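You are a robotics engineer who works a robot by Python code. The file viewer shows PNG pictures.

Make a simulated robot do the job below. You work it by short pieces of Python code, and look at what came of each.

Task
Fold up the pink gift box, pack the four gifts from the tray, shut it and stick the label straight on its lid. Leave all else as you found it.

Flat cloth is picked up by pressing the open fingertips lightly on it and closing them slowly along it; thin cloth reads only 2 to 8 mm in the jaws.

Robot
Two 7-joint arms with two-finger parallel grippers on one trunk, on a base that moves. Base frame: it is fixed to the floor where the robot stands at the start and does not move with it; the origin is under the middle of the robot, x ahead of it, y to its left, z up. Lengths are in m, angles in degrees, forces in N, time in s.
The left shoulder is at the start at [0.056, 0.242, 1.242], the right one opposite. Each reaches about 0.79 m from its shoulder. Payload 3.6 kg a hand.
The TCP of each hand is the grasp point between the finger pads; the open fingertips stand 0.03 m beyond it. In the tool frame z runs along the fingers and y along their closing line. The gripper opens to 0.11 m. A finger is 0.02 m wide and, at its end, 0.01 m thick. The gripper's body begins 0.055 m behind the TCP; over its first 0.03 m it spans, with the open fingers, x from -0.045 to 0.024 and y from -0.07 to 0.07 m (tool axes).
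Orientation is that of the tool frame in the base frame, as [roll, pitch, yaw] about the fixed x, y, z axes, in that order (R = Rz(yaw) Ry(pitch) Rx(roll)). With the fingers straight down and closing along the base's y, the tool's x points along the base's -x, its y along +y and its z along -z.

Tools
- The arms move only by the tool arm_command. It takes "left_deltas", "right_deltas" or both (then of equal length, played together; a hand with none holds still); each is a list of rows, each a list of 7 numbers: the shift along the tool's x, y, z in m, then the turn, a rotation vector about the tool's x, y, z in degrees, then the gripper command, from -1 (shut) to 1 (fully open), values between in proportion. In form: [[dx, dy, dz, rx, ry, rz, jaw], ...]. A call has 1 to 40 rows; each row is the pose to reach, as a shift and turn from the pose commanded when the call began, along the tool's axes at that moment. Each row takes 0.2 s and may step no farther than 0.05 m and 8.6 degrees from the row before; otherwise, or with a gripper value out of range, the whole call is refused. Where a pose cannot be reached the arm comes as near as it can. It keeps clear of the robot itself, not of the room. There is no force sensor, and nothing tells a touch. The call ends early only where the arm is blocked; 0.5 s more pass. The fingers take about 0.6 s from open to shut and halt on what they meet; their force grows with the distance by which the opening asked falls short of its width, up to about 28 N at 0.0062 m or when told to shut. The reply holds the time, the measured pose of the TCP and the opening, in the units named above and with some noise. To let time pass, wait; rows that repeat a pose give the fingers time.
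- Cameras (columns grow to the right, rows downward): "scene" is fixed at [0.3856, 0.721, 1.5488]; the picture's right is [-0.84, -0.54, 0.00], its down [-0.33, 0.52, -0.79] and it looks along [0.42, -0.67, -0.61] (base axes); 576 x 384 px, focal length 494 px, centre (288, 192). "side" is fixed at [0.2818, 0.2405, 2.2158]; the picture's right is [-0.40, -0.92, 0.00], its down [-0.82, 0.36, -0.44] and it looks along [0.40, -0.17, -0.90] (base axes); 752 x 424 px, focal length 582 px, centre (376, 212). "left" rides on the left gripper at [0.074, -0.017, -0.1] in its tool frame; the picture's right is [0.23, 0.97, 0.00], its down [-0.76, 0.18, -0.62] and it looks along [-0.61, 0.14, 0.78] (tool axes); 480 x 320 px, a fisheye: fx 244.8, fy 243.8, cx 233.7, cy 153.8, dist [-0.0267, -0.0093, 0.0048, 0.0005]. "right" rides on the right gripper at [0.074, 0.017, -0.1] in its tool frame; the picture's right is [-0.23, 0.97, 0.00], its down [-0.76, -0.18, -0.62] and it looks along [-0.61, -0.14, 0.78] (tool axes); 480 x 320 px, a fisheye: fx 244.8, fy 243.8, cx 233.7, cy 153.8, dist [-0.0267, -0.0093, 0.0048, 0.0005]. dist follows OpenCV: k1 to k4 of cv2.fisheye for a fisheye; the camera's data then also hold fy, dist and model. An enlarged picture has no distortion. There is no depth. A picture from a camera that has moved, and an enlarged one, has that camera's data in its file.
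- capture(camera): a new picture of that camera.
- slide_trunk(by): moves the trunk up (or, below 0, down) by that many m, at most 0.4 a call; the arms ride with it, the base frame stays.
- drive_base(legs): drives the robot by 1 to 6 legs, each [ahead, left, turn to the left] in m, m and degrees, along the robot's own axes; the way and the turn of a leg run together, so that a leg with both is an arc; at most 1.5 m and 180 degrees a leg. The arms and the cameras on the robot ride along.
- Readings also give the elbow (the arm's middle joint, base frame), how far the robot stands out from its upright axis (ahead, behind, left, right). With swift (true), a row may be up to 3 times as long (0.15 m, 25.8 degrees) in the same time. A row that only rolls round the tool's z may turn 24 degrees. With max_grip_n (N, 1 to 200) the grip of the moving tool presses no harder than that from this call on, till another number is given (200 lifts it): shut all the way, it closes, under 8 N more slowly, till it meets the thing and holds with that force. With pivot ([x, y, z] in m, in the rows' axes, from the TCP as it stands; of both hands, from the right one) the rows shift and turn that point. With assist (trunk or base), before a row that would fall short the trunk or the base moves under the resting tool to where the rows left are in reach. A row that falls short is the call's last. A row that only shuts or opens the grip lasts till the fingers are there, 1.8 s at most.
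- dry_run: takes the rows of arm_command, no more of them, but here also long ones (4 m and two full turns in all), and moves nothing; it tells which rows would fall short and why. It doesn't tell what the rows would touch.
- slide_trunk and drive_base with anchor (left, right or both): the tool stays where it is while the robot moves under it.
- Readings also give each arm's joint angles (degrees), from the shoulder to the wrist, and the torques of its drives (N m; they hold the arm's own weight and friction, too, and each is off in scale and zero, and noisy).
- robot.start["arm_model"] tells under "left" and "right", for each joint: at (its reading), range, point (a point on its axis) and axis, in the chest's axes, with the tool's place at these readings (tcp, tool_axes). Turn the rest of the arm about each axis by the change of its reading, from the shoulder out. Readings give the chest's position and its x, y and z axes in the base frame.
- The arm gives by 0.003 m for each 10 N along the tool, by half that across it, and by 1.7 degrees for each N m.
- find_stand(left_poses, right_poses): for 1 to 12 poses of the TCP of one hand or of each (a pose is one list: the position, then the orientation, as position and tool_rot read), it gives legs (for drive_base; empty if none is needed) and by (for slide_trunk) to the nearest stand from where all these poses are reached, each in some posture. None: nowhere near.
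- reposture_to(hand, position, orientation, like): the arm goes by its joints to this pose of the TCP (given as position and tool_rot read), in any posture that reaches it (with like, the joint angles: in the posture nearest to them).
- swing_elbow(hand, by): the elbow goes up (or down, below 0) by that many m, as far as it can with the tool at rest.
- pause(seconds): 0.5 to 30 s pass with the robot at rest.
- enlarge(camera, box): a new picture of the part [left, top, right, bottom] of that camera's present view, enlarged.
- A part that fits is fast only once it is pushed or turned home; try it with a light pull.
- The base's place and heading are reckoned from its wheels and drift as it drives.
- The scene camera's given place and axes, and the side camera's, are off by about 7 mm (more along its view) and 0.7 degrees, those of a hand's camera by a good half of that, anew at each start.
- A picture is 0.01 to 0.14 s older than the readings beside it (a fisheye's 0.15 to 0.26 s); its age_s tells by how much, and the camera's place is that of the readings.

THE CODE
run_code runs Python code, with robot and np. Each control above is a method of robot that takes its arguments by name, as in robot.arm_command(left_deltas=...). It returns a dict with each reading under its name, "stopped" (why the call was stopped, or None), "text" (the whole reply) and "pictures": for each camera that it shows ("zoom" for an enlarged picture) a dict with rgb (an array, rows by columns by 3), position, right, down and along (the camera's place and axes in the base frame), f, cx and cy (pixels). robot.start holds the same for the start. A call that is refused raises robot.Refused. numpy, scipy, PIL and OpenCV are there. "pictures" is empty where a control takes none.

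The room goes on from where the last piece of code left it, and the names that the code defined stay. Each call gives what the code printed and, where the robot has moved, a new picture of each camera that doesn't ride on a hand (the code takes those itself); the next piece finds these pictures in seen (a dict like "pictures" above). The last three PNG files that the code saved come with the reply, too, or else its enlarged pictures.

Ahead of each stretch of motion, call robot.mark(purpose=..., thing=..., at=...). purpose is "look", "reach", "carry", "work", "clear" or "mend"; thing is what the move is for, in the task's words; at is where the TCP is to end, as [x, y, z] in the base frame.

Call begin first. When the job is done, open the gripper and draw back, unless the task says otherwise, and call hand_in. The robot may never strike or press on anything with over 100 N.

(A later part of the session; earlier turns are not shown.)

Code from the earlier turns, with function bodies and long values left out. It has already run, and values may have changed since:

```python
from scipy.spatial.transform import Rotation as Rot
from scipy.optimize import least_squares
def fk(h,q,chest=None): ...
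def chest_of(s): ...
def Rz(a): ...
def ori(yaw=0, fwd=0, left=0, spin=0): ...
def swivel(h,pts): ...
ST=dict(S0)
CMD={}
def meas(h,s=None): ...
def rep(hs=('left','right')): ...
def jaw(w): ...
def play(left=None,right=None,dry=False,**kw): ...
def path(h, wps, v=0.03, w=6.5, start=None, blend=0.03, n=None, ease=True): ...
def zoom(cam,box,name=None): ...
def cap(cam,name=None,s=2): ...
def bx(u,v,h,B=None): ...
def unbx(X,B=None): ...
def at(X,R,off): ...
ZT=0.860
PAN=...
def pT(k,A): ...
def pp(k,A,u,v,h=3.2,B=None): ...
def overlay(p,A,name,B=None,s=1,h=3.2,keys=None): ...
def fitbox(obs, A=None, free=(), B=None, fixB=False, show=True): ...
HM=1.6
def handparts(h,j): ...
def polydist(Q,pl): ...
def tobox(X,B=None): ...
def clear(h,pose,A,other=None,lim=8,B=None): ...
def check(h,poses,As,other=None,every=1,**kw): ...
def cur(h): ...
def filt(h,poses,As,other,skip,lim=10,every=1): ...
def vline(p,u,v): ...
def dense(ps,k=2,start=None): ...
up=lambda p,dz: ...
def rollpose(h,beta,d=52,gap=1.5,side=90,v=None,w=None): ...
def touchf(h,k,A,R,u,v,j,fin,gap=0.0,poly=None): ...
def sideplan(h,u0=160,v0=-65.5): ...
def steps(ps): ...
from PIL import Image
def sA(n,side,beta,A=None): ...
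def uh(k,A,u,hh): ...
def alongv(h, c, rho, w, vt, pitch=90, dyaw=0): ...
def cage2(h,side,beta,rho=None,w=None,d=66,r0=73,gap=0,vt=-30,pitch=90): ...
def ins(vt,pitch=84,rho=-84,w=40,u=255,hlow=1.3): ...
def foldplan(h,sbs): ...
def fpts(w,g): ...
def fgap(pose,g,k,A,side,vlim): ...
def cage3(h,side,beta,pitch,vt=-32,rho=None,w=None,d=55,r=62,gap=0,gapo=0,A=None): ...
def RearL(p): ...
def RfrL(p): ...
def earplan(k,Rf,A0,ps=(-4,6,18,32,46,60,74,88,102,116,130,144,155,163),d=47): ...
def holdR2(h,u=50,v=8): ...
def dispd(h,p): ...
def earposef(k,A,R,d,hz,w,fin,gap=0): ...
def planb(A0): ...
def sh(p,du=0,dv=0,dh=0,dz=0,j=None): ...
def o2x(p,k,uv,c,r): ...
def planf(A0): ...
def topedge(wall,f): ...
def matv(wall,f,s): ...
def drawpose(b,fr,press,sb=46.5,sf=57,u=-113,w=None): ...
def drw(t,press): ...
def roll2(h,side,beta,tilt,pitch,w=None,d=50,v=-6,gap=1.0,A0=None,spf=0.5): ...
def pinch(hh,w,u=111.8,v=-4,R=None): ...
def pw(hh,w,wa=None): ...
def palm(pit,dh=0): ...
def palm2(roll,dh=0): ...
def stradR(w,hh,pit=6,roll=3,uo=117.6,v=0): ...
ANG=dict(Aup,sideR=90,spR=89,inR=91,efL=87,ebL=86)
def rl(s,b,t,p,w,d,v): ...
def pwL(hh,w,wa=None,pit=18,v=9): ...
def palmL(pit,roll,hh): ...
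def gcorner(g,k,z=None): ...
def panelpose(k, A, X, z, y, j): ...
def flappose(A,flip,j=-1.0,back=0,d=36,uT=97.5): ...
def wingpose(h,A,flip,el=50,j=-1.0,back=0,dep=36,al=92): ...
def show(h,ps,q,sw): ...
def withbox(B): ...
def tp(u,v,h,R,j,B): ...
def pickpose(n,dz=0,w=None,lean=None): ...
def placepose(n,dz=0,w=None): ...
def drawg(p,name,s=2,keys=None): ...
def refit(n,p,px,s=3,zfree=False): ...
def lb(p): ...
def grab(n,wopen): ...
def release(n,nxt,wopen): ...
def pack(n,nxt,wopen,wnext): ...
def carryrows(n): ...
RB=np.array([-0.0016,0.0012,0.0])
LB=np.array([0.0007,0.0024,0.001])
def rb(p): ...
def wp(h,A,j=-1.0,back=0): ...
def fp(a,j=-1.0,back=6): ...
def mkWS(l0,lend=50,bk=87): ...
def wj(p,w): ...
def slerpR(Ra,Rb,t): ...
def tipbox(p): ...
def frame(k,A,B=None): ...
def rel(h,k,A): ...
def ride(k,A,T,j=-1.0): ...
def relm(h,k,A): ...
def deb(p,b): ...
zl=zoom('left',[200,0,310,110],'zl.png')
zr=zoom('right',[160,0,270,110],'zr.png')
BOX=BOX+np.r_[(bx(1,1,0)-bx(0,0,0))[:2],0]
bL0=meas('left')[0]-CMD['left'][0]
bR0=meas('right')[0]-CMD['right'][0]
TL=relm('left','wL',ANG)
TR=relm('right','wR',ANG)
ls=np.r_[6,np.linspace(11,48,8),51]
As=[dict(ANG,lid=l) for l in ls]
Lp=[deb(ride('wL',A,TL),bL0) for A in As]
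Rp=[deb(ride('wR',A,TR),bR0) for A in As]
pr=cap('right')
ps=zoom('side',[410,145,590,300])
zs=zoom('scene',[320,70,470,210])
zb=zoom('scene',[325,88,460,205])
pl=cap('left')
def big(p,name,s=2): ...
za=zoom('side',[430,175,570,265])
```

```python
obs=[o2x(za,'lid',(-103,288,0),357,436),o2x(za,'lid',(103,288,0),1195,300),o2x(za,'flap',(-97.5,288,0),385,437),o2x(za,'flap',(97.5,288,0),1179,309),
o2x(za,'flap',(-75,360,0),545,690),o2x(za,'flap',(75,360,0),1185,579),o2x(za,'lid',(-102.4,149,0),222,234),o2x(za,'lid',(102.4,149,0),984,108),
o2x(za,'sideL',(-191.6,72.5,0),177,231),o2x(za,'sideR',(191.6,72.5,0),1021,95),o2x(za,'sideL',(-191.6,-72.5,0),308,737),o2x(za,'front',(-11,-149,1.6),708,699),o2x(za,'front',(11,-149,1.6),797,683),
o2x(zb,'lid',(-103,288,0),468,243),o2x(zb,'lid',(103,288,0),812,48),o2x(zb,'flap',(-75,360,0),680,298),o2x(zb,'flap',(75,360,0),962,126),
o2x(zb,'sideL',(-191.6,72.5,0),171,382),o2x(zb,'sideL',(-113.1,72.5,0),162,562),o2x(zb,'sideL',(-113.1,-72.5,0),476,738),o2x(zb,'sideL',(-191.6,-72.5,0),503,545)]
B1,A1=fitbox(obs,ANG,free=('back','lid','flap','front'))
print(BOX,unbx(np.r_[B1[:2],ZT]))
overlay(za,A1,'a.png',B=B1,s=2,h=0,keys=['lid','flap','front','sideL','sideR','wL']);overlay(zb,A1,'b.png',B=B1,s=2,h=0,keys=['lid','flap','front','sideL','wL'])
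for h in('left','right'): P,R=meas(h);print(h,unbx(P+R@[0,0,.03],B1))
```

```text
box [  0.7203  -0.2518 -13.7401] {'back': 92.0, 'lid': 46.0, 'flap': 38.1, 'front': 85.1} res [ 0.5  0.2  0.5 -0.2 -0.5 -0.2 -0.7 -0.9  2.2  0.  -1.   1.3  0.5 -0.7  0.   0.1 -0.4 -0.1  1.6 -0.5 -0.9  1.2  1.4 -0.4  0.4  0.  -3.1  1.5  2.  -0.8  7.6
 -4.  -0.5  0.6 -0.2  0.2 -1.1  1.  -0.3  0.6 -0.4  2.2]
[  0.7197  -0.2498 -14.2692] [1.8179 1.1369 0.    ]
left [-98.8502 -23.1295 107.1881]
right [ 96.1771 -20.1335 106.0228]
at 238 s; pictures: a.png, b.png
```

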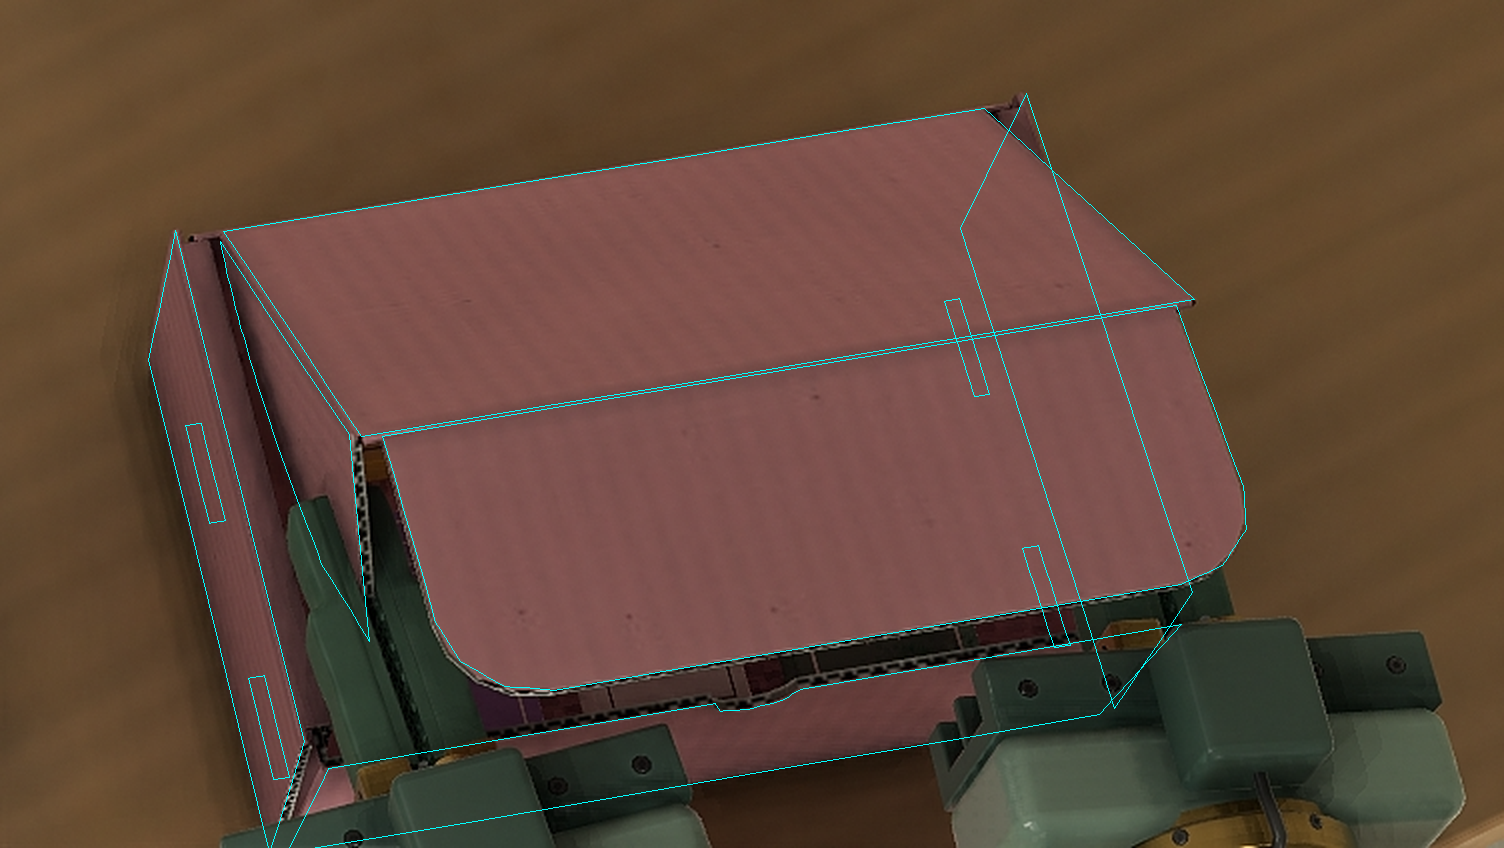

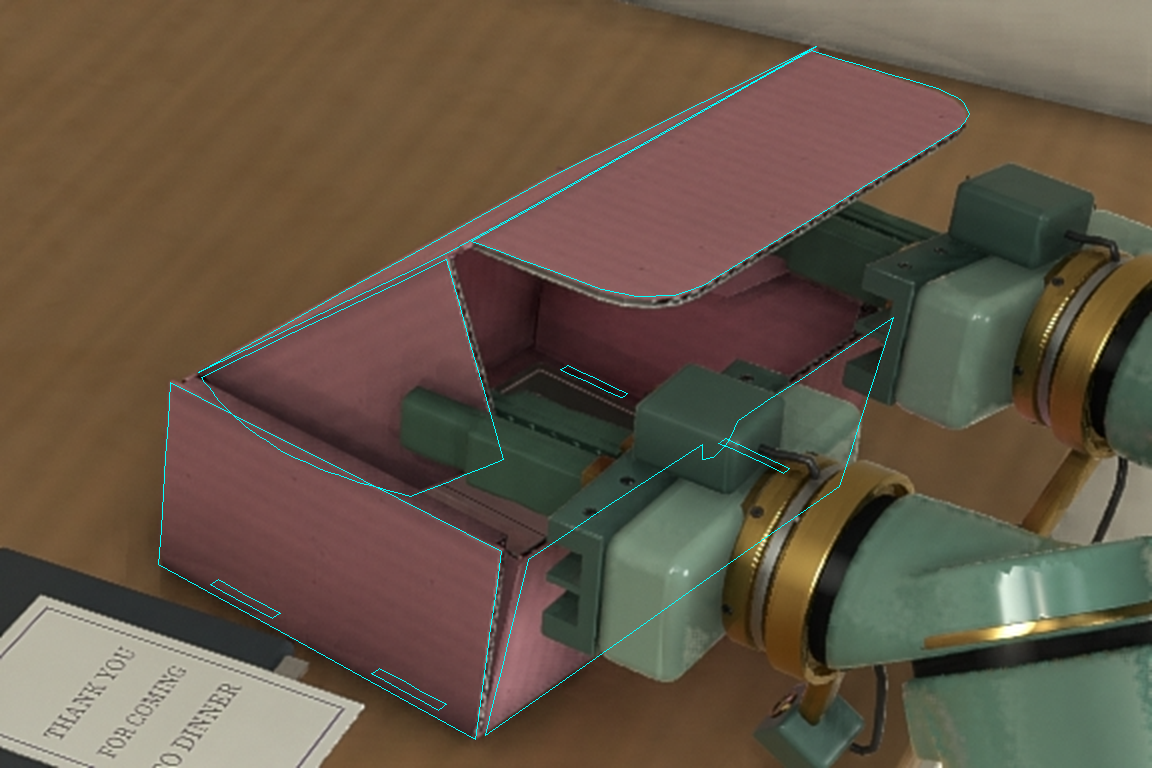

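```python
BOX=B1.copy();ANG.update(A1)
MB=lambda B=None: Rz((BOX if B is None else B)[2])@np.array([[0,1,0],[-1,0,0],[0,0,1.]])  # box axes -> base
def Rhold(tau,gam,rho):
    t,g,r=np.radians([tau,gam,rho]);z=np.array([-np.cos(t)*np.cos(g),np.cos(t)*np.sin(g),-np.sin(t)])
    x0=np.array([0,0,-1.])-z*(-z[2]);x0/=np.linalg.norm(x0);y0=np.cross(z,x0)
    far=y0 if y0[1]>0 else -y0
    x=np.cos(r)*x0-np.sin(r)*far
    return MB()@np.c_[x,np.cross(z,x),z]
def gapto(h,p,fin,k,A):
    Rk,t=pT(k,A);Q=(tobox(p[0]+handparts(h,p[2])[fin]@p[1].T)-t)@Rk;Q0=Q.copy();Q0[:,2]=1.6;m=polydist(Q0,PAN[k][3])<0.5
    if not m.any(): return 99,None
    i=np.argmax(Q[m,2]);return -Q[m][i,2],Q[m][i,:2]
def holdpose(R,W,A,umid,gb=3,gl=0,Ab=None):
    j=jaw(W/1000);yb=MB().T@R[:,1];far,near=('f+','f-') if yb[1]>0 else('f-','f+')
    hp=handparts('right',j);Mb=MB().T@R
    out=[]
    def f(x):
        U=np.array([umid,x[0],x[1]])-Mb@[0,0,30];r=[]
        for fin,k,AA,g in((far,'back',Ab or A,gb),(near,'lid',A,gl)):
            Rk,t=pT(k,AA);Q=(U+hp[fin]*1000@Mb.T-t)@Rk
            m=(Q[:,1]<149) if k=='back' else np.abs(Q[:,0])<103
            if not m.any(): m=Q[:,1]<Q[:,1].min()+3
            i=np.argmax(Q[m,2]);r.append(-Q[m][i,2]-g);out.append(Q[m][i,:2].round())
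        return r
    s=least_squares(f,[45,90],diff_step=1e-2);f(s.x)
    return tp(umid,s.x[0],s.x[1],R,j,None),out[-2],out[-1]
ch=chest_of(ST);qR=np.array(ST['right_joint angles']);qL=np.array(ST['left_joint angles'])
swR=swivel('right',fk('right',qR,ch)[2]);swL=swivel('left',fk('left',qL,ch)[2]);print(swR,swL)
shR=fk('right',qR,ch)[2][1]
for tau,gam,rho,W in((35,5,52,92),(40,5,55,96),(30,5,50,92),(40,10,60,100),(35,10,55,100)):
    R=Rhold(tau,gam,rho);print('--',tau,gam,rho,W,'rot',np.degrees(Rot.from_matrix(R@CMD['right'][1].T).magnitude()).round())
    for l in(46,66,88):
        A=dict(ANG,lid=l,flap=38 if l<50 else 95);p,cb,cl=holdpose(R,W,A,15)
        c={k:v for k,v in clear('right',p,A,cur('left') if l<50 else None,lim=14).items() if k[0]!='f' or 'table' in k}
        print(l,tipbox(p),'back u,h',cb-[0,71.8],'lid u,a',cl-[0,149],'reach',np.linalg.norm(p[0]-p[1][:,2]*0.19-shR).round(3),c)
    show('right',[p],np.array([60,-8,-8,46,90,-118,0.]),-20)
```

```text
33.681355687547544 41.416608978099596
-- 35 5 52 92 rot 88.0
46 [15.  57.4 97.9] back u,h [63.  77.2] lid u,a [-5. 64.] reach 0.6 {'body/lid': 12.5, 'body/wR': 14.0}
66 [15.  60.3 73.3] back u,h [97.  76.2] lid u,a [-5. 47.] reach 0.612 {'body/back': 5.0, 'body/lid': 4.8, 'body/ebR': 4.6, 'body/wR': 5.2, 'body/sideR': 0.5, 'body/spR': 0.4, 'body/inR': 5.6}
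88 [15.  62.1 55.7] back u,h [111.   67.2] lid u,a [-5. 42.] reach 0.621 {'body/back': -0.6, 'body/lid': -1.3, 'body/ebR': -1.2, 'body/wR': -1.1, 'body/sideR': -1.2, 'body/spR': 0.1, 'body/inR': -1.0}
   [ 62. -20.  19.  11.  52. -75. -25.] 12.8 [ 0.44 -0.45  1.17] [ 0.702 -0.447  1.047] cam dz -0.5
-- 40 5 55 96 rot 88.0
46 [15.  58.8 94.7] back u,h [67.  76.2] lid u,a [-10.  61.] reach 0.601 {'cam/lid': 10.9, 'cam/wR': 9.4}
66 [15.  61.3 71.5] back u,h [95.  77.2] lid u,a [-10.  45.] reach 0.611 {'body/back': 8.5, 'body/lid': 8.1, 'body/ebR': 8.2, 'body/wR': 8.5, 'body/sideR': 4.0, 'body/spR': 3.6, 'body/inR': 8.7}
88 [15.  63.1 54.6] back u,h [111.   72.2] lid u,a [-10.  40.] reach 0.619 {'f-/table': 13.8, 'body/back': -0.2, 'body/lid': 1.6, 'body/ebR': -1.1, 'body/wR': 1.7, 'body/sideR': -1.4, 'body/spR': 0.2, 'body/inR': -0.8}
   [ 63. -21.  19.  11.  46. -74. -18.] 11.8 [ 0.44 -0.44  1.18] [ 0.708 -0.437  1.06 ] cam dz -0.44
-- 30 5 50 92 rot 89.0
46 [ 15.   55.8 100.2] back u,h [61.  76.2] lid u,a [-3. 68.] reach 0.601 {'body/lid': 8.4, 'body/wR': 9.8, 'body/sideR': 10.6, 'body/spR': 10.6}
66 [15.  60.3 73.5] back u,h [112.   77.2] lid u,a [-3. 49.] reach 0.616 {'body/back': 1.5, 'body/lid': 1.1, 'body/ebR': 0.6, 'body/wR': 1.5, 'body/sideR': -0.9, 'body/spR': -1.2, 'body/inR': 1.1}
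88 [15.  60.9 55.4] back u,h [112.   59.2] lid u,a [-3. 44.] reach 0.624 {'f-/table': 12.7, 'body/back': -1.4, 'body/lid': -1.6, 'body/ebR': -1.2, 'body/wR': -1.6, 'body/sideR': -1.5, 'body/spR': -1.6, 'body/inR': -1.2}
   [ 61. -19.  19.  11.  58. -75. -31.] 15.1 [ 0.44 -0.45  1.16] [ 0.695 -0.456  1.033] cam dz -0.56
-- 40 10 60 100 rot 85.0
46 [15.  71.1 75.7] back u,h [95.  76.2] lid u,a [-15.  38.] reach 0.606 {'body/back': 10.9, 'body/lid': 2.2, 'body/ebR': 10.4, 'body/wR': 3.4, 'body/sideR': 5.6, 'body/spR': 6.0, 'body/inR': 10.3, 'cam/lid': 3.0, 'cam/flap': 12.9, 'cam/wR': -1.4}
66 [15.  74.9 60.5] back u,h [113.   75.2] lid u,a [-15.  26.] reach 0.615 {'body/back': 2.3, 'body/lid': 0.9, 'body/ebR': 0.4, 'body/wR': -0.2, 'body/sideR': -0.7, 'body/spR': -1.4, 'body/inR': 0.2, 'cam/lid': 3.1, 'cam/wR': 1.6}
88 [15.  75.2 51. ] back u,h [113.   66.2] lid u,a [-15.  23.] reach 0.619 {'f-/table': 7.4, 'body/back': -0.6, 'body/lid': -1.5, 'body/ebR': -1.5, 'body/wR': -1.1, 'body/sideR': -0.7, 'body/spR': 0.0, 'body/inR': -1.5}
   [ 63. -21.  18.  11.  45. -69. -12.] 11.8 [ 0.44 -0.44  1.17] [ 0.706 -0.435  1.056] cam dz -0.38
-- 35 10 55 100 rot 85.0
46 [15.  65.9 84.4] back u,h [89.  75.2] lid u,a [-11.  50.] reach 0.599 {'body/back': 12.0, 'body/lid': 1.8, 'body/ebR': 11.1, 'body/wR': 3.3, 'body/sideR': 6.3, 'body/spR': 6.8, 'body/inR': 11.4, 'cam/wR': 8.3}
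66 [15.  70.8 64.2] back u,h [114.   72.2] lid u,a [-11.  34.] reach 0.612 {'body/back': 0.6, 'body/lid': -1.1, 'body/ebR': 0.0, 'body/wR': -0.9, 'body/sideR': -1.3, 'body/spR': -0.3, 'body/inR': -1.4, 'cam/lid': 8.0, 'cam/wR': 6.5}
88 [15.  71.3 51.5] back u,h [114.   59.2] lid u,a [-11.  31.] reach 0.617 {'f-/table': 6.5, 'body/back': -1.4, 'body/lid': -1.3, 'body/ebR': -1.0, 'body/wR': -1.5, 'body/sideR': -1.3, 'body/spR': -0.4, 'body/inR': -1.4, 'cam/sideR': 9.3, 'cam/spR': 9.2}
   [ 61. -20.  18.  11.  52. -70. -22.] 10.5 [ 0.44 -0.44  1.17] [ 0.7   -0.444  1.042] cam dz -0.47
at 238 s; pictures: none, as the robot has not moved
```

```python
def Rlid(tilt=22,pit=12): return ori(BOX[2],pit,tilt,0)
R=Rlid();print((MB().T@R).round(2))
def corner(R,j=-1.0):
    w=(j+1)*0.055;cs=[np.array([a*0.0093,b*(w/2+0.0093),0.0295]) for a in(-1,1) for b in(-1,1)]
    return min(cs,key=lambda c:(R@c)[2])
def lidpose(A,a=58,u=0,press=0,R=None,j=-1.0):
    R=Rlid() if R is None else R
    return at(pp('lid',A,u,149+a,press),R,corner(R,j)),R,j
for l in(46,66,88):
    A=dict(ANG,lid=l,flap=38 if l<50 else 95);p=lidpose(A)
    print(l,tipbox(p),np.linalg.norm(p[0]-p[1][:,2]*0.19-shR).round(3),clear('right',p,A,cur('left') if l<50 else None,lim=25))
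c=meas('right')+(-1.0,);c=(c[0],CMD['right'][1],-1.0)
j16=jaw(0.017)
w0=sh(c,du=3,dh=1,j=j16);w1=sh(c,du=6,dz=-44,dh=3,j=j16)
w2=tp(136,-72,128,slerpR(c[1],R,0.25),j16,None)
w3=tp(128,-40,185,slerpR(c[1],R,0.65),jaw(0.008),None)
w4=tp(50,28,160,R,-1.0,None)
g=lidpose(ANG,press=-7)
Rp=path('right',[w0],start=c,n=2,ease=False)+path('right',[w1,w2,w3,w4,sh(g,dz=-10,dv=6),g],start=w0,v=0.028,w=8,blend=0.015)
print(len(Rp));Aw=dict(ANG,wR=91)
check('right',Rp,Aw,other=cur('left'),lim=9)
show('right',Rp[::2]+Rp[-1:],qR,10)
Rpc=[rb(p) for p in Rp];play(right=Rpc,dry=True)
```

```text
[[-0.08 -0.93 -0.37]
 [-0.98  0.    0.21]
 [-0.19  0.37 -0.91]]
46 [ -8.1  36.2 123.6] 0.565 {'f+/lid': 1.8, 'f-/lid': -1.0, 'body/lid': 18.8}
66 [ -8.1  25.1 106.8] 0.559 {'f+/lid': 2.5, 'f-/lid': -1.0}
88 [-8.1 20.3 85.2] 0.561 {'f+/lid': 2.9, 'f-/lid': -0.9}
18
r 0 {'f+/wR': 5.6, 'f-/wR': -1.6}
r 1 {'f+/wR': 8.6, 'f-/wR': 1.6}
r 2 {'f+/wR': 8.5, 'f-/wR': 2.6}
r 3 {'f+/wR': 8.5, 'f-/wR': 7.0}
r 10 {'f+/flap': 8.4}
r 11 {'f+/lid': 5.5, 'f+/flap': 8.7, 'f-/lid': 3.9, 'f-/wR': 5.0}
r 17 {'f+/lid': 8.8, 'f-/lid': 6.0}
   [ 13.  -1. -56.  85. -61. -63. 107.] 0.0 [ 0.23 -0.44  1.  ] [ 0.469 -0.274  0.977] cam dz -1.0
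   [ 12.   0. -57.  88. -60. -65. 107.] 0.0 [ 0.22 -0.44  0.99] [ 0.454 -0.272  0.979] cam dz -1.0
   [  9.   6. -58. 103. -45. -68.  96.] 0.0 [ 0.19 -0.47  0.99] [ 0.42  -0.287  1.015] cam dz -0.98
   [  8.   7. -49. 117. -13. -76.  74.] 0.0 [ 0.19 -0.47  0.99] [ 0.426 -0.331  1.086] cam dz -0.9
   [ 17.   1. -40. 119.  19. -99.  69.] 0.0 [ 0.25 -0.46  1.  ] [ 0.468 -0.359  1.161] cam dz -0.75
   [  29.   -5.  -33.  111.   46. -119.   76.] 0.0 [ 0.31 -0.46  1.03] [ 0.526 -0.38   1.213] cam dz -0.56
   [  40.  -11.  -30.   90.   58. -121.   77.] 0.0 [ 0.37 -0.45  1.07] [ 0.608 -0.377  1.221] cam dz -0.36
   [  51.  -17.  -28.   65.   61. -113.   71.] 0.0 [ 0.41 -0.43  1.12] [ 0.678 -0.363  1.215] cam dz -0.19
   [  56.  -22.  -28.   51.   53. -101.   65.] 0.0 [ 0.42 -0.4   1.15] [ 0.699 -0.326  1.195] cam dz -0.19
   [ 55. -22. -29.  50.  52. -99.  64.] 0.0 [ 0.42 -0.4   1.15] [ 0.698 -0.321  1.188] cam dz -0.19
every row is in reach
at 238 s; pictures: scene, side
```

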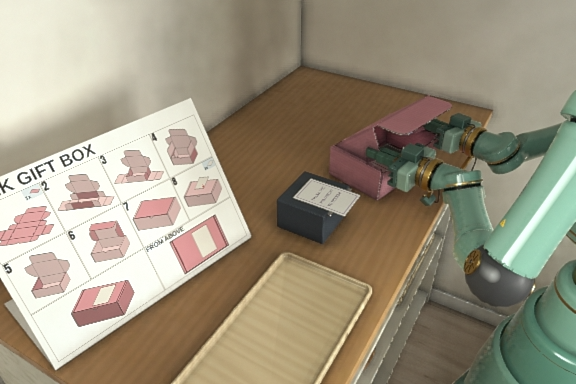

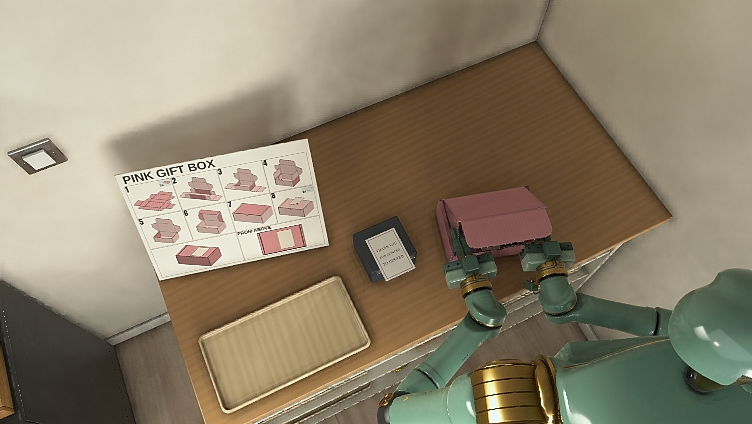

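```python
j16=jaw(0.018)
w0=sh(c,du=6,dh=1,j=j16);w1=sh(c,du=9,dz=-44,dh=3,j=j16)
w2=tp(140,-70,130,slerpR(c[1],R,0.25),j16,None)
w3=tp(134,-34,196,slerpR(c[1],R,0.65),jaw(0.008),None)
w4=tp(55,30,178,R,-1.0,None)
g=lidpose(ANG,press=-6)
Rp=path('right',[w0],start=c,n=2,ease=False)+path('right',[w1,w2,w3,w4,sh(g,dz=-12,dv=6),g],start=w0,v=0.028,w=8,blend=0.015)
check('right',Rp,Aw,other=cur('left'),lim=12)
robot.mark(purpose='reach',thing='lid of the gift box',at=g[0].tolist())
play(right=[rb(p) for p in Rp])
rep()
za=zoom('side',[430,175,570,265]);zb=zoom('scene',[325,88,460,205]);pr=cap('right')
overlay(za,Aw,'a.png',s=2,h=0,keys=['lid','flap','front','sideL','sideR','wL']);overlay(zb,Aw,'b.png',s=2,h=0,keys=['lid','flap','front','sideL','wL']);overlay(pr,Aw,'or.png',s=2,h=0,keys=['lid','flap','front','sideL','sideR'])
```

```text
r 0 {'f+/wR': 4.6, 'f-/wR': -1.6, 'cam/table': 11.7}
r 1 {'f+/wR': 6.1, 'f-/wR': 5.1}
r 2 {'f+/wR': 6.0, 'f-/wR': 6.0}
r 3 {'f+/wR': 6.1, 'f-/wR': 9.3}
r 18 {'f+/lid': 7.8, 'f-/lid': 5.0}
left P [ 0.6915 -0.1451  0.9682] err mm [-2.8  3.2  4.1] rot err [ 0.2 -0.5 -0.2] open 0.0021 
    q [  2.  33. -44. 110. -50. -68. 117.] elb [0.3846, 0.1481, 1.029] tq [5.61, 2.9, 0.99, 5.32, -0.09, -0.23, -0.05]
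right P [ 0.7543 -0.2601  1.0142] err mm [ 0.   3.8 -1. ] rot err [-0.2 -0.   0.4] open 0.0 
    q [ 60. -17. -44.  50.  65. -94.  69.] elb [0.432, -0.4265, 1.1534] tq [20.67, -6.77, 2.89, 3.46, 0.07, 0.1, -0.03]
at 243 s; pictures: scene, side, a.png, b.png, or.png
```

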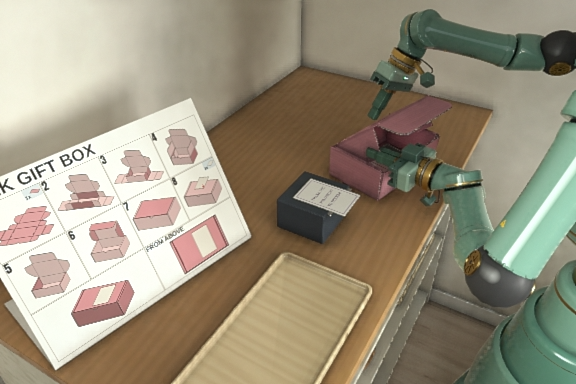

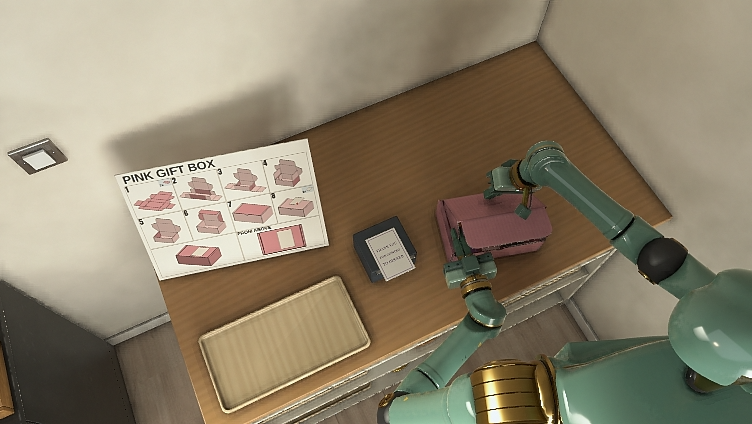

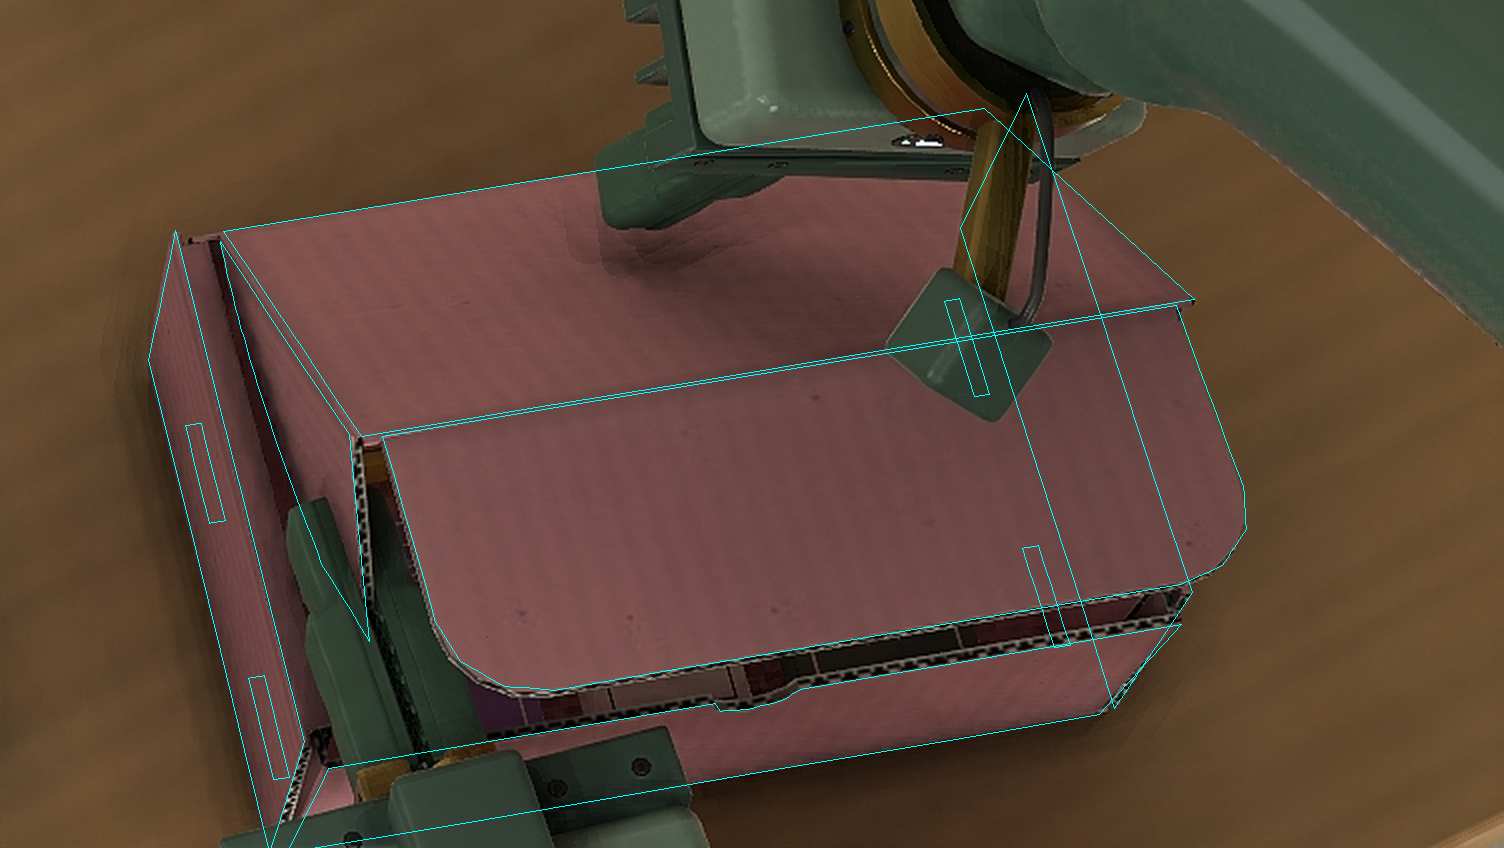

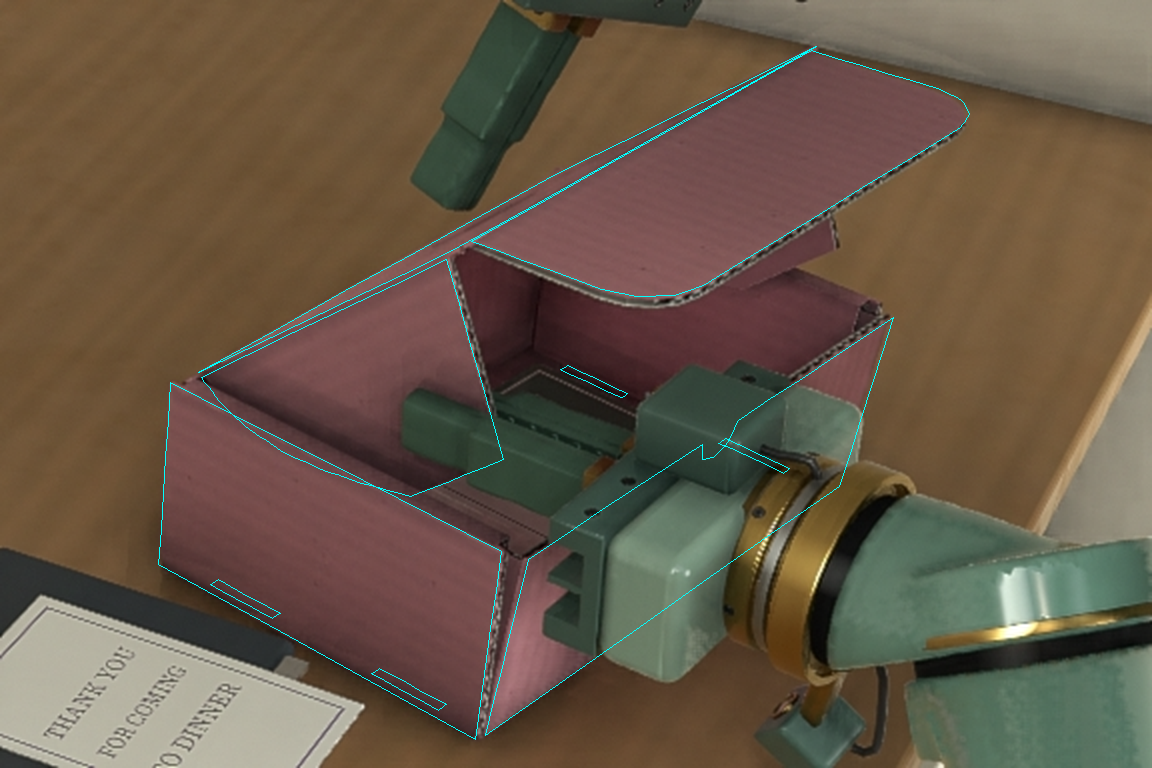

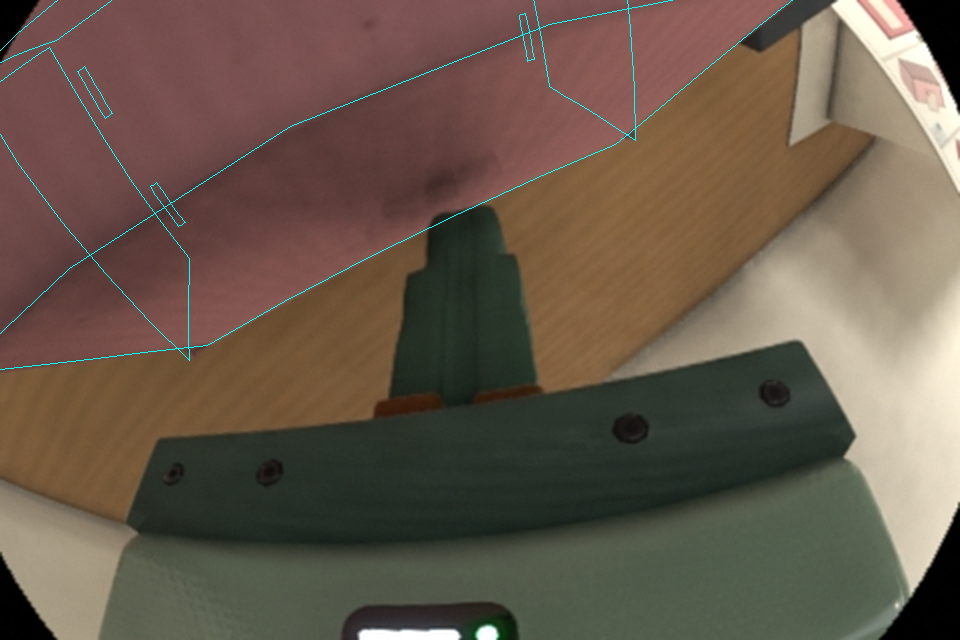

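```python
JF=jaw(0.018)
def flappush(A,d=46,u=0,press=0,p=None):
    psi=A['back']-90+A['lid']+A['flap']
    p=min(36,180-psi-2) if p is None else p
    R=ori(BOX[2],90-max(p,8),0,0)
    return at(pp('flap',A,u,288+d,press),R,[0.0093,0,0.0295]),R,JF
ANG.update(wR=91)
cL=(meas('left')[0],CMD['left'][1],-1.0);Aw=dict(ANG,wL=91)
g=flappush(ANG,press=-7)
w0=sh(cL,du=-5,dh=0,j=JF);w1=sh(cL,du=-8,dz=-46,dh=3,j=JF)
w2=tp(-88,-122,135,slerpR(cL[1],g[1],0.35),JF,None)
w3=tp(-42,-122,196,slerpR(cL[1],g[1],0.85),JF,None)
w4=sh(g,dh=12,dv=-8,du=-6)
Lp=path('left',[w0],start=cL,n=2,ease=False)+path('left',[w1,w2,w3,w4,g],start=w0,v=0.026,w=8,blend=0.015)
gR=lidpose(ANG,press=2)
print(len(Lp));check('left',Lp,Aw,other=gR,lim=12)
fl=np.linspace(44,100,8);As=[dict(Aw,flap=f,lid=46+2*i/7) for i,f in enumerate(fl)]
As2=[dict(Aw,flap=f,lid=l) for l,f in((51,104),(54,107),(57,108),(60,107),(63,104),(66,100))]
Fp=[flappush(A) for A in As+As2]
for A,p in zip(As+As2,Fp):
    print(round(A['lid']),round(A['flap']),'tip',unbx(pp('flap',A,0,360,0)).round(),tipbox(p),{k:v for k,v in clear('left',p,A,lidpose(A),lim=12).items()})
bL0=meas('left')[0]-CMD['left'][0]
Lpc=[deb(p,bL0+(LB-bL0)*min(1,max(0,i-3)/6)) for i,p in enumerate(Lp)]
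play(left=Lpc+[lb(p) for p in Fp],dry=True)
```

```text
14
l 0 {'f+/wL': 0.3, 'f-/wL': 2.6, 'cam/table': 10.3}
l 1 {'f+/wL': 7.3, 'f-/wL': 4.6, 'cam/table': 10.3}
l 2 {'f+/wL': 8.1, 'f-/wL': 4.5, 'cam/table': 11.8}
l 3 {'f+/wL': 10.4, 'f-/wL': 7.3}
l 11 {'f-/other': 12.0}
l 12 {'f+/other': 20.4, 'f-/other': 6.2}
l 13 {'f+/flap': 6.1, 'f+/other': 19.9, 'f-/flap': 6.1, 'f-/other': 8.5}
46 44 tip [  -0. -106.  171.] [  0.  -74.4 178.9] {'f+/flap': -0.9, 'f-/flap': -0.9, 'f-/other': 20.1}
46 52 tip [  -0. -106.  160.] [  0.  -74.4 171.8] {'f+/flap': -0.8, 'f-/flap': -0.8, 'body/other': 23.9}
47 60 tip [   0. -104.  149.] [  0.  -73.4 164.8] {'f+/flap': -0.8, 'f-/flap': -0.8, 'body/other': 21.2}
47 68 tip [   0. -101.  139.] [  0.  -71.5 158. ] {'f+/flap': -0.8, 'f-/flap': -0.8, 'body/other': 17.3}
47 76 tip [ -0. -96. 129.] [ -0.  -68.7 151.7] {'f+/flap': -0.7, 'f-/flap': -0.7, 'body/other': 14.5}
47 84 tip [ -0. -90. 121.] [ -0.  -65.2 145.9] {'f+/flap': -0.6, 'f-/flap': -0.6, 'body/other': 13.2}
48 92 tip [ -0. -83. 113.] [  0.  -60.9 140.7] {'f+/flap': -0.5, 'f-/flap': -0.5, 'body/other': 10.1}
48 100 tip [ -0. -75. 106.] [ -0. -57. 137.] {'f+/flap': -0.5, 'f-/flap': -0.5, 'body/other': 21.0}
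51 104 tip [ -0. -72.  97.] [ -0.  -57.6 129.1] {'f+/flap': -0.5, 'f-/flap': -0.5}
54 107 tip [ -0. -69.  88.] [  0.  -58.3 121.8] {'f+/flap': -0.5, 'f-/flap': -0.5}
57 108 tip [  0. -68.  80.] [  0.  -59.7 114.9] {'f+/flap': -0.5, 'f-/flap': -0.5}
60 107 tip [  0. -69.  74.] [ -0.  -62.1 108.2] {'f+/flap': -0.5, 'f-/flap': -0.5}
63 104 tip [  0. -72.  67.] [  0.  -65.3 101.7] {'f+/flap': -0.5, 'f-/flap': -0.5}
66 100 tip [  0. -76.  61.] [ -0.  -68.8  95.2] {'f+/front': 7.7, 'f+/flap': -0.5, 'f-/front': 7.7, 'f-/flap': -0.5}
left hand would fall short: row 10, 11 (row 10: joint 4 at its end (1 is at the shoulder); short by 0.024 m and 5.0 degrees; another posture of the arm reaches the last pose; with assist the robot looks for a place from which the rows are in reach)
at 243 s; pictures: scene, side
```

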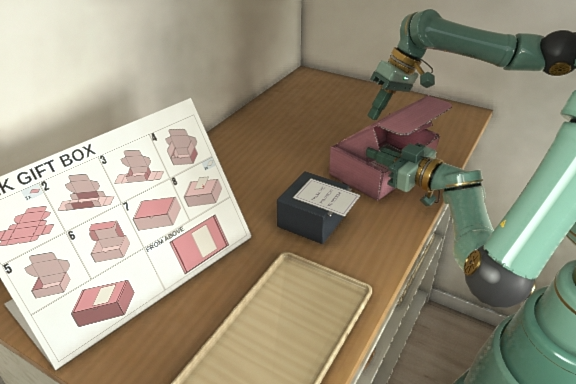

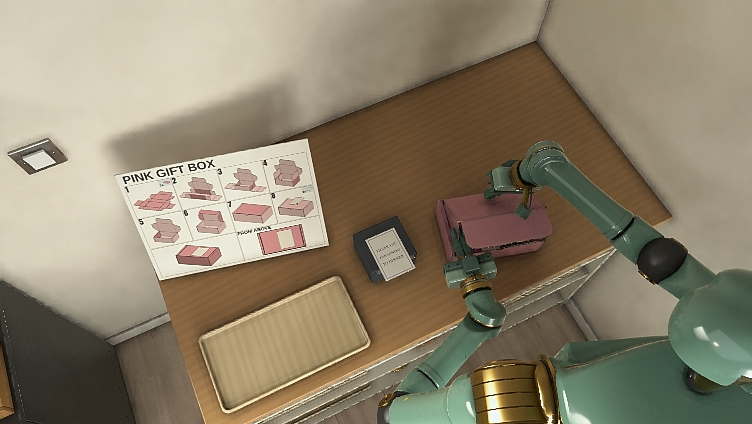

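```python
def flappush(A,d=46,u=-15,press=0,p=None):
    psi=A['back']-90+A['lid']+A['flap']
    p=np.interp(psi,[86,150,166],[17,15,10]) if p is None else p
    R=ori(BOX[2],90-p,0,0)
    return at(pp('flap',A,u,288+d,press),R,[0.0093,0,0.0295]),R,JF
g=flappush(ANG,press=-7)
w2=tp(-88,-120,132,slerpR(cL[1],g[1],0.2),JF,None)
w3=tp(-48,-122,196,slerpR(cL[1],g[1],0.55),JF,None)
w4=sh(g,dh=9,dv=-8,du=-5)
Lp=path('left',[w0],start=cL,n=2,ease=False)+path('left',[w1,w2,w3,w4,g],start=w0,v=0.026,w=8,blend=0.012)
print(len(Lp));check('left',Lp,Aw,other=gR,lim=12)
Fp=[flappush(A) for A in As+As2]
for A,p in zip(As+As2,Fp):
    print(round(A['lid']),round(A['flap']),tipbox(p),{k:v for k,v in clear('left',p,A,lidpose(A),lim=12).items()})
Lpc=[deb(p,bL0+(LB-bL0)*min(1,max(0,i-3)/6)) for i,p in enumerate(Lp)]
play(left=Lpc+[lb(p) for p in Fp],dry=True)
```

```text
13
l 0 {'f+/wL': 0.3, 'f-/wL': 2.6, 'cam/table': 10.3}
l 1 {'f+/wL': 7.3, 'f-/wL': 4.6, 'cam/table': 10.3}
l 2 {'f+/wL': 8.1, 'f-/wL': 4.5, 'cam/table': 11.8}
l 3 {'f+/wL': 10.9, 'f-/wL': 7.7}
l 10 {'f-/other': 24.3}
l 11 {'f+/flap': 11.2, 'f-/flap': 11.3, 'f-/other': 16.2}
l 12 {'f+/flap': 6.2, 'f-/flap': 6.2, 'f-/other': 18.5}
46 44 [-15.  -77.1 180.5] {'f+/flap': -0.8, 'f-/flap': -0.8}
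46 52 [-15.  -77.1 173.3] {'f+/flap': -0.9, 'f-/flap': -0.9}
47 60 [-15.  -76.2 166.3] {'f+/flap': -0.9, 'f-/flap': -0.9}
47 68 [-15.  -74.3 159.6] {'f+/flap': -0.9, 'f-/flap': -0.9}
47 76 [-15.  -71.6 153.3] {'f+/flap': -0.8, 'f-/flap': -0.8}
47 84 [-15.  -68.1 147.5] {'f+/flap': -0.8, 'f-/flap': -0.8}
48 92 [-15.  -63.8 142.3] {'f+/flap': -0.7, 'f-/flap': -0.7}
48 100 [-15.  -58.9 137.9] {'f+/flap': -0.7, 'f-/flap': -0.7}
51 104 [-15.  -58.8 129.6] {'f+/flap': -0.6, 'f-/flap': -0.6}
54 107 [-15.  -58.9 121.9] {'f+/flap': -0.6, 'f-/flap': -0.6}
57 108 [-15.  -59.9 114.9] {'f+/flap': -0.5, 'f-/flap': -0.5}
60 107 [-15.  -61.9 108.2] {'f+/flap': -0.5, 'f-/flap': -0.5}
63 104 [-15.  -65.1 101.7] {'f+/flap': -0.5, 'f-/flap': -0.5}
66 100 [-15.  -68.8  95.2] {'f+/front': 7.7, 'f+/flap': -0.5, 'f-/front': 9.1, 'f-/flap': -0.5}
every row is in reach
at 243 s; pictures: scene, side
```

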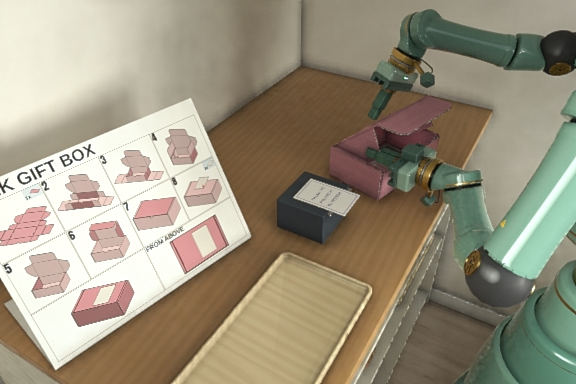

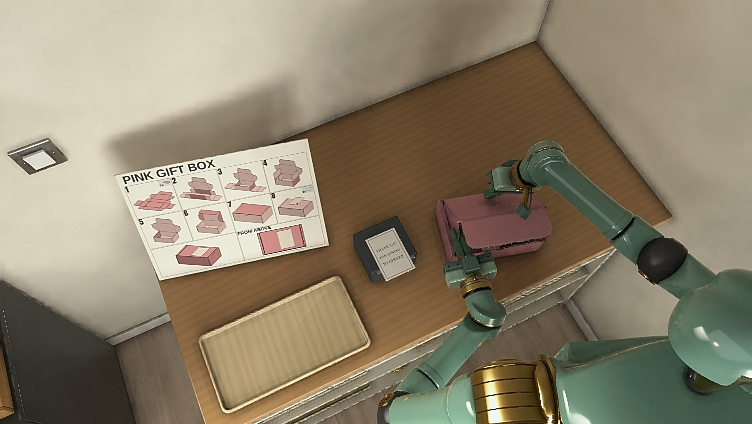

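```python
bR0=meas('right')[0]-CMD['right'][0];RB2=(bR0+RB)/2
gR=lidpose(ANG,press=2)
robot.mark(purpose='work',thing='lid of the gift box',at=gR[0].tolist())
play(right=path('right',[deb(gR,RB2)],n=2,ease=False))
robot.mark(purpose='reach',thing='front flap of the lid',at=g[0].tolist())
La=path('left',[w0],start=cL,n=2,ease=False)+path('left',[w1],start=w0,n=3)
play(left=[deb(p,bL0) for p in La])
rep()
za=zoom('side',[430,175,570,265]);zb=zoom('scene',[325,88,460,205]);pl=cap('left')
overlay(za,Aw,'a.png',s=2,h=0,keys=['lid','flap','front','sideL','sideR','wL']);overlay(zb,Aw,'b.png',s=2,h=0,keys=['lid','flap','front','sideL','wL'])
```

```text
left P [ 0.651  -0.1289  0.9699] err mm [0.1 3.9 0.6] rot err [-0.1 -0.1  0.1] open 0.0182 
    q [ -5.  34. -44. 116. -53. -71. 118.] elb [0.3573, 0.1654, 1.0312] tq [5.36, 3.83, 2.04, 6.38, -0.67, -0.53, 0.0]
right P [ 0.7465 -0.2616  1.0102] err mm [-1.7  2.3  0.4] rot err [-0.1 -0.2  0.3] open 0.0 
    q [ 58. -16. -44.  53.  64. -95.  70.] elb [0.4281, -0.4323, 1.1457] tq [17.66, -5.73, 2.52, 3.17, 0.09, -0.14, -0.01]
at 245 s; pictures: scene, side, a.png, b.png
```

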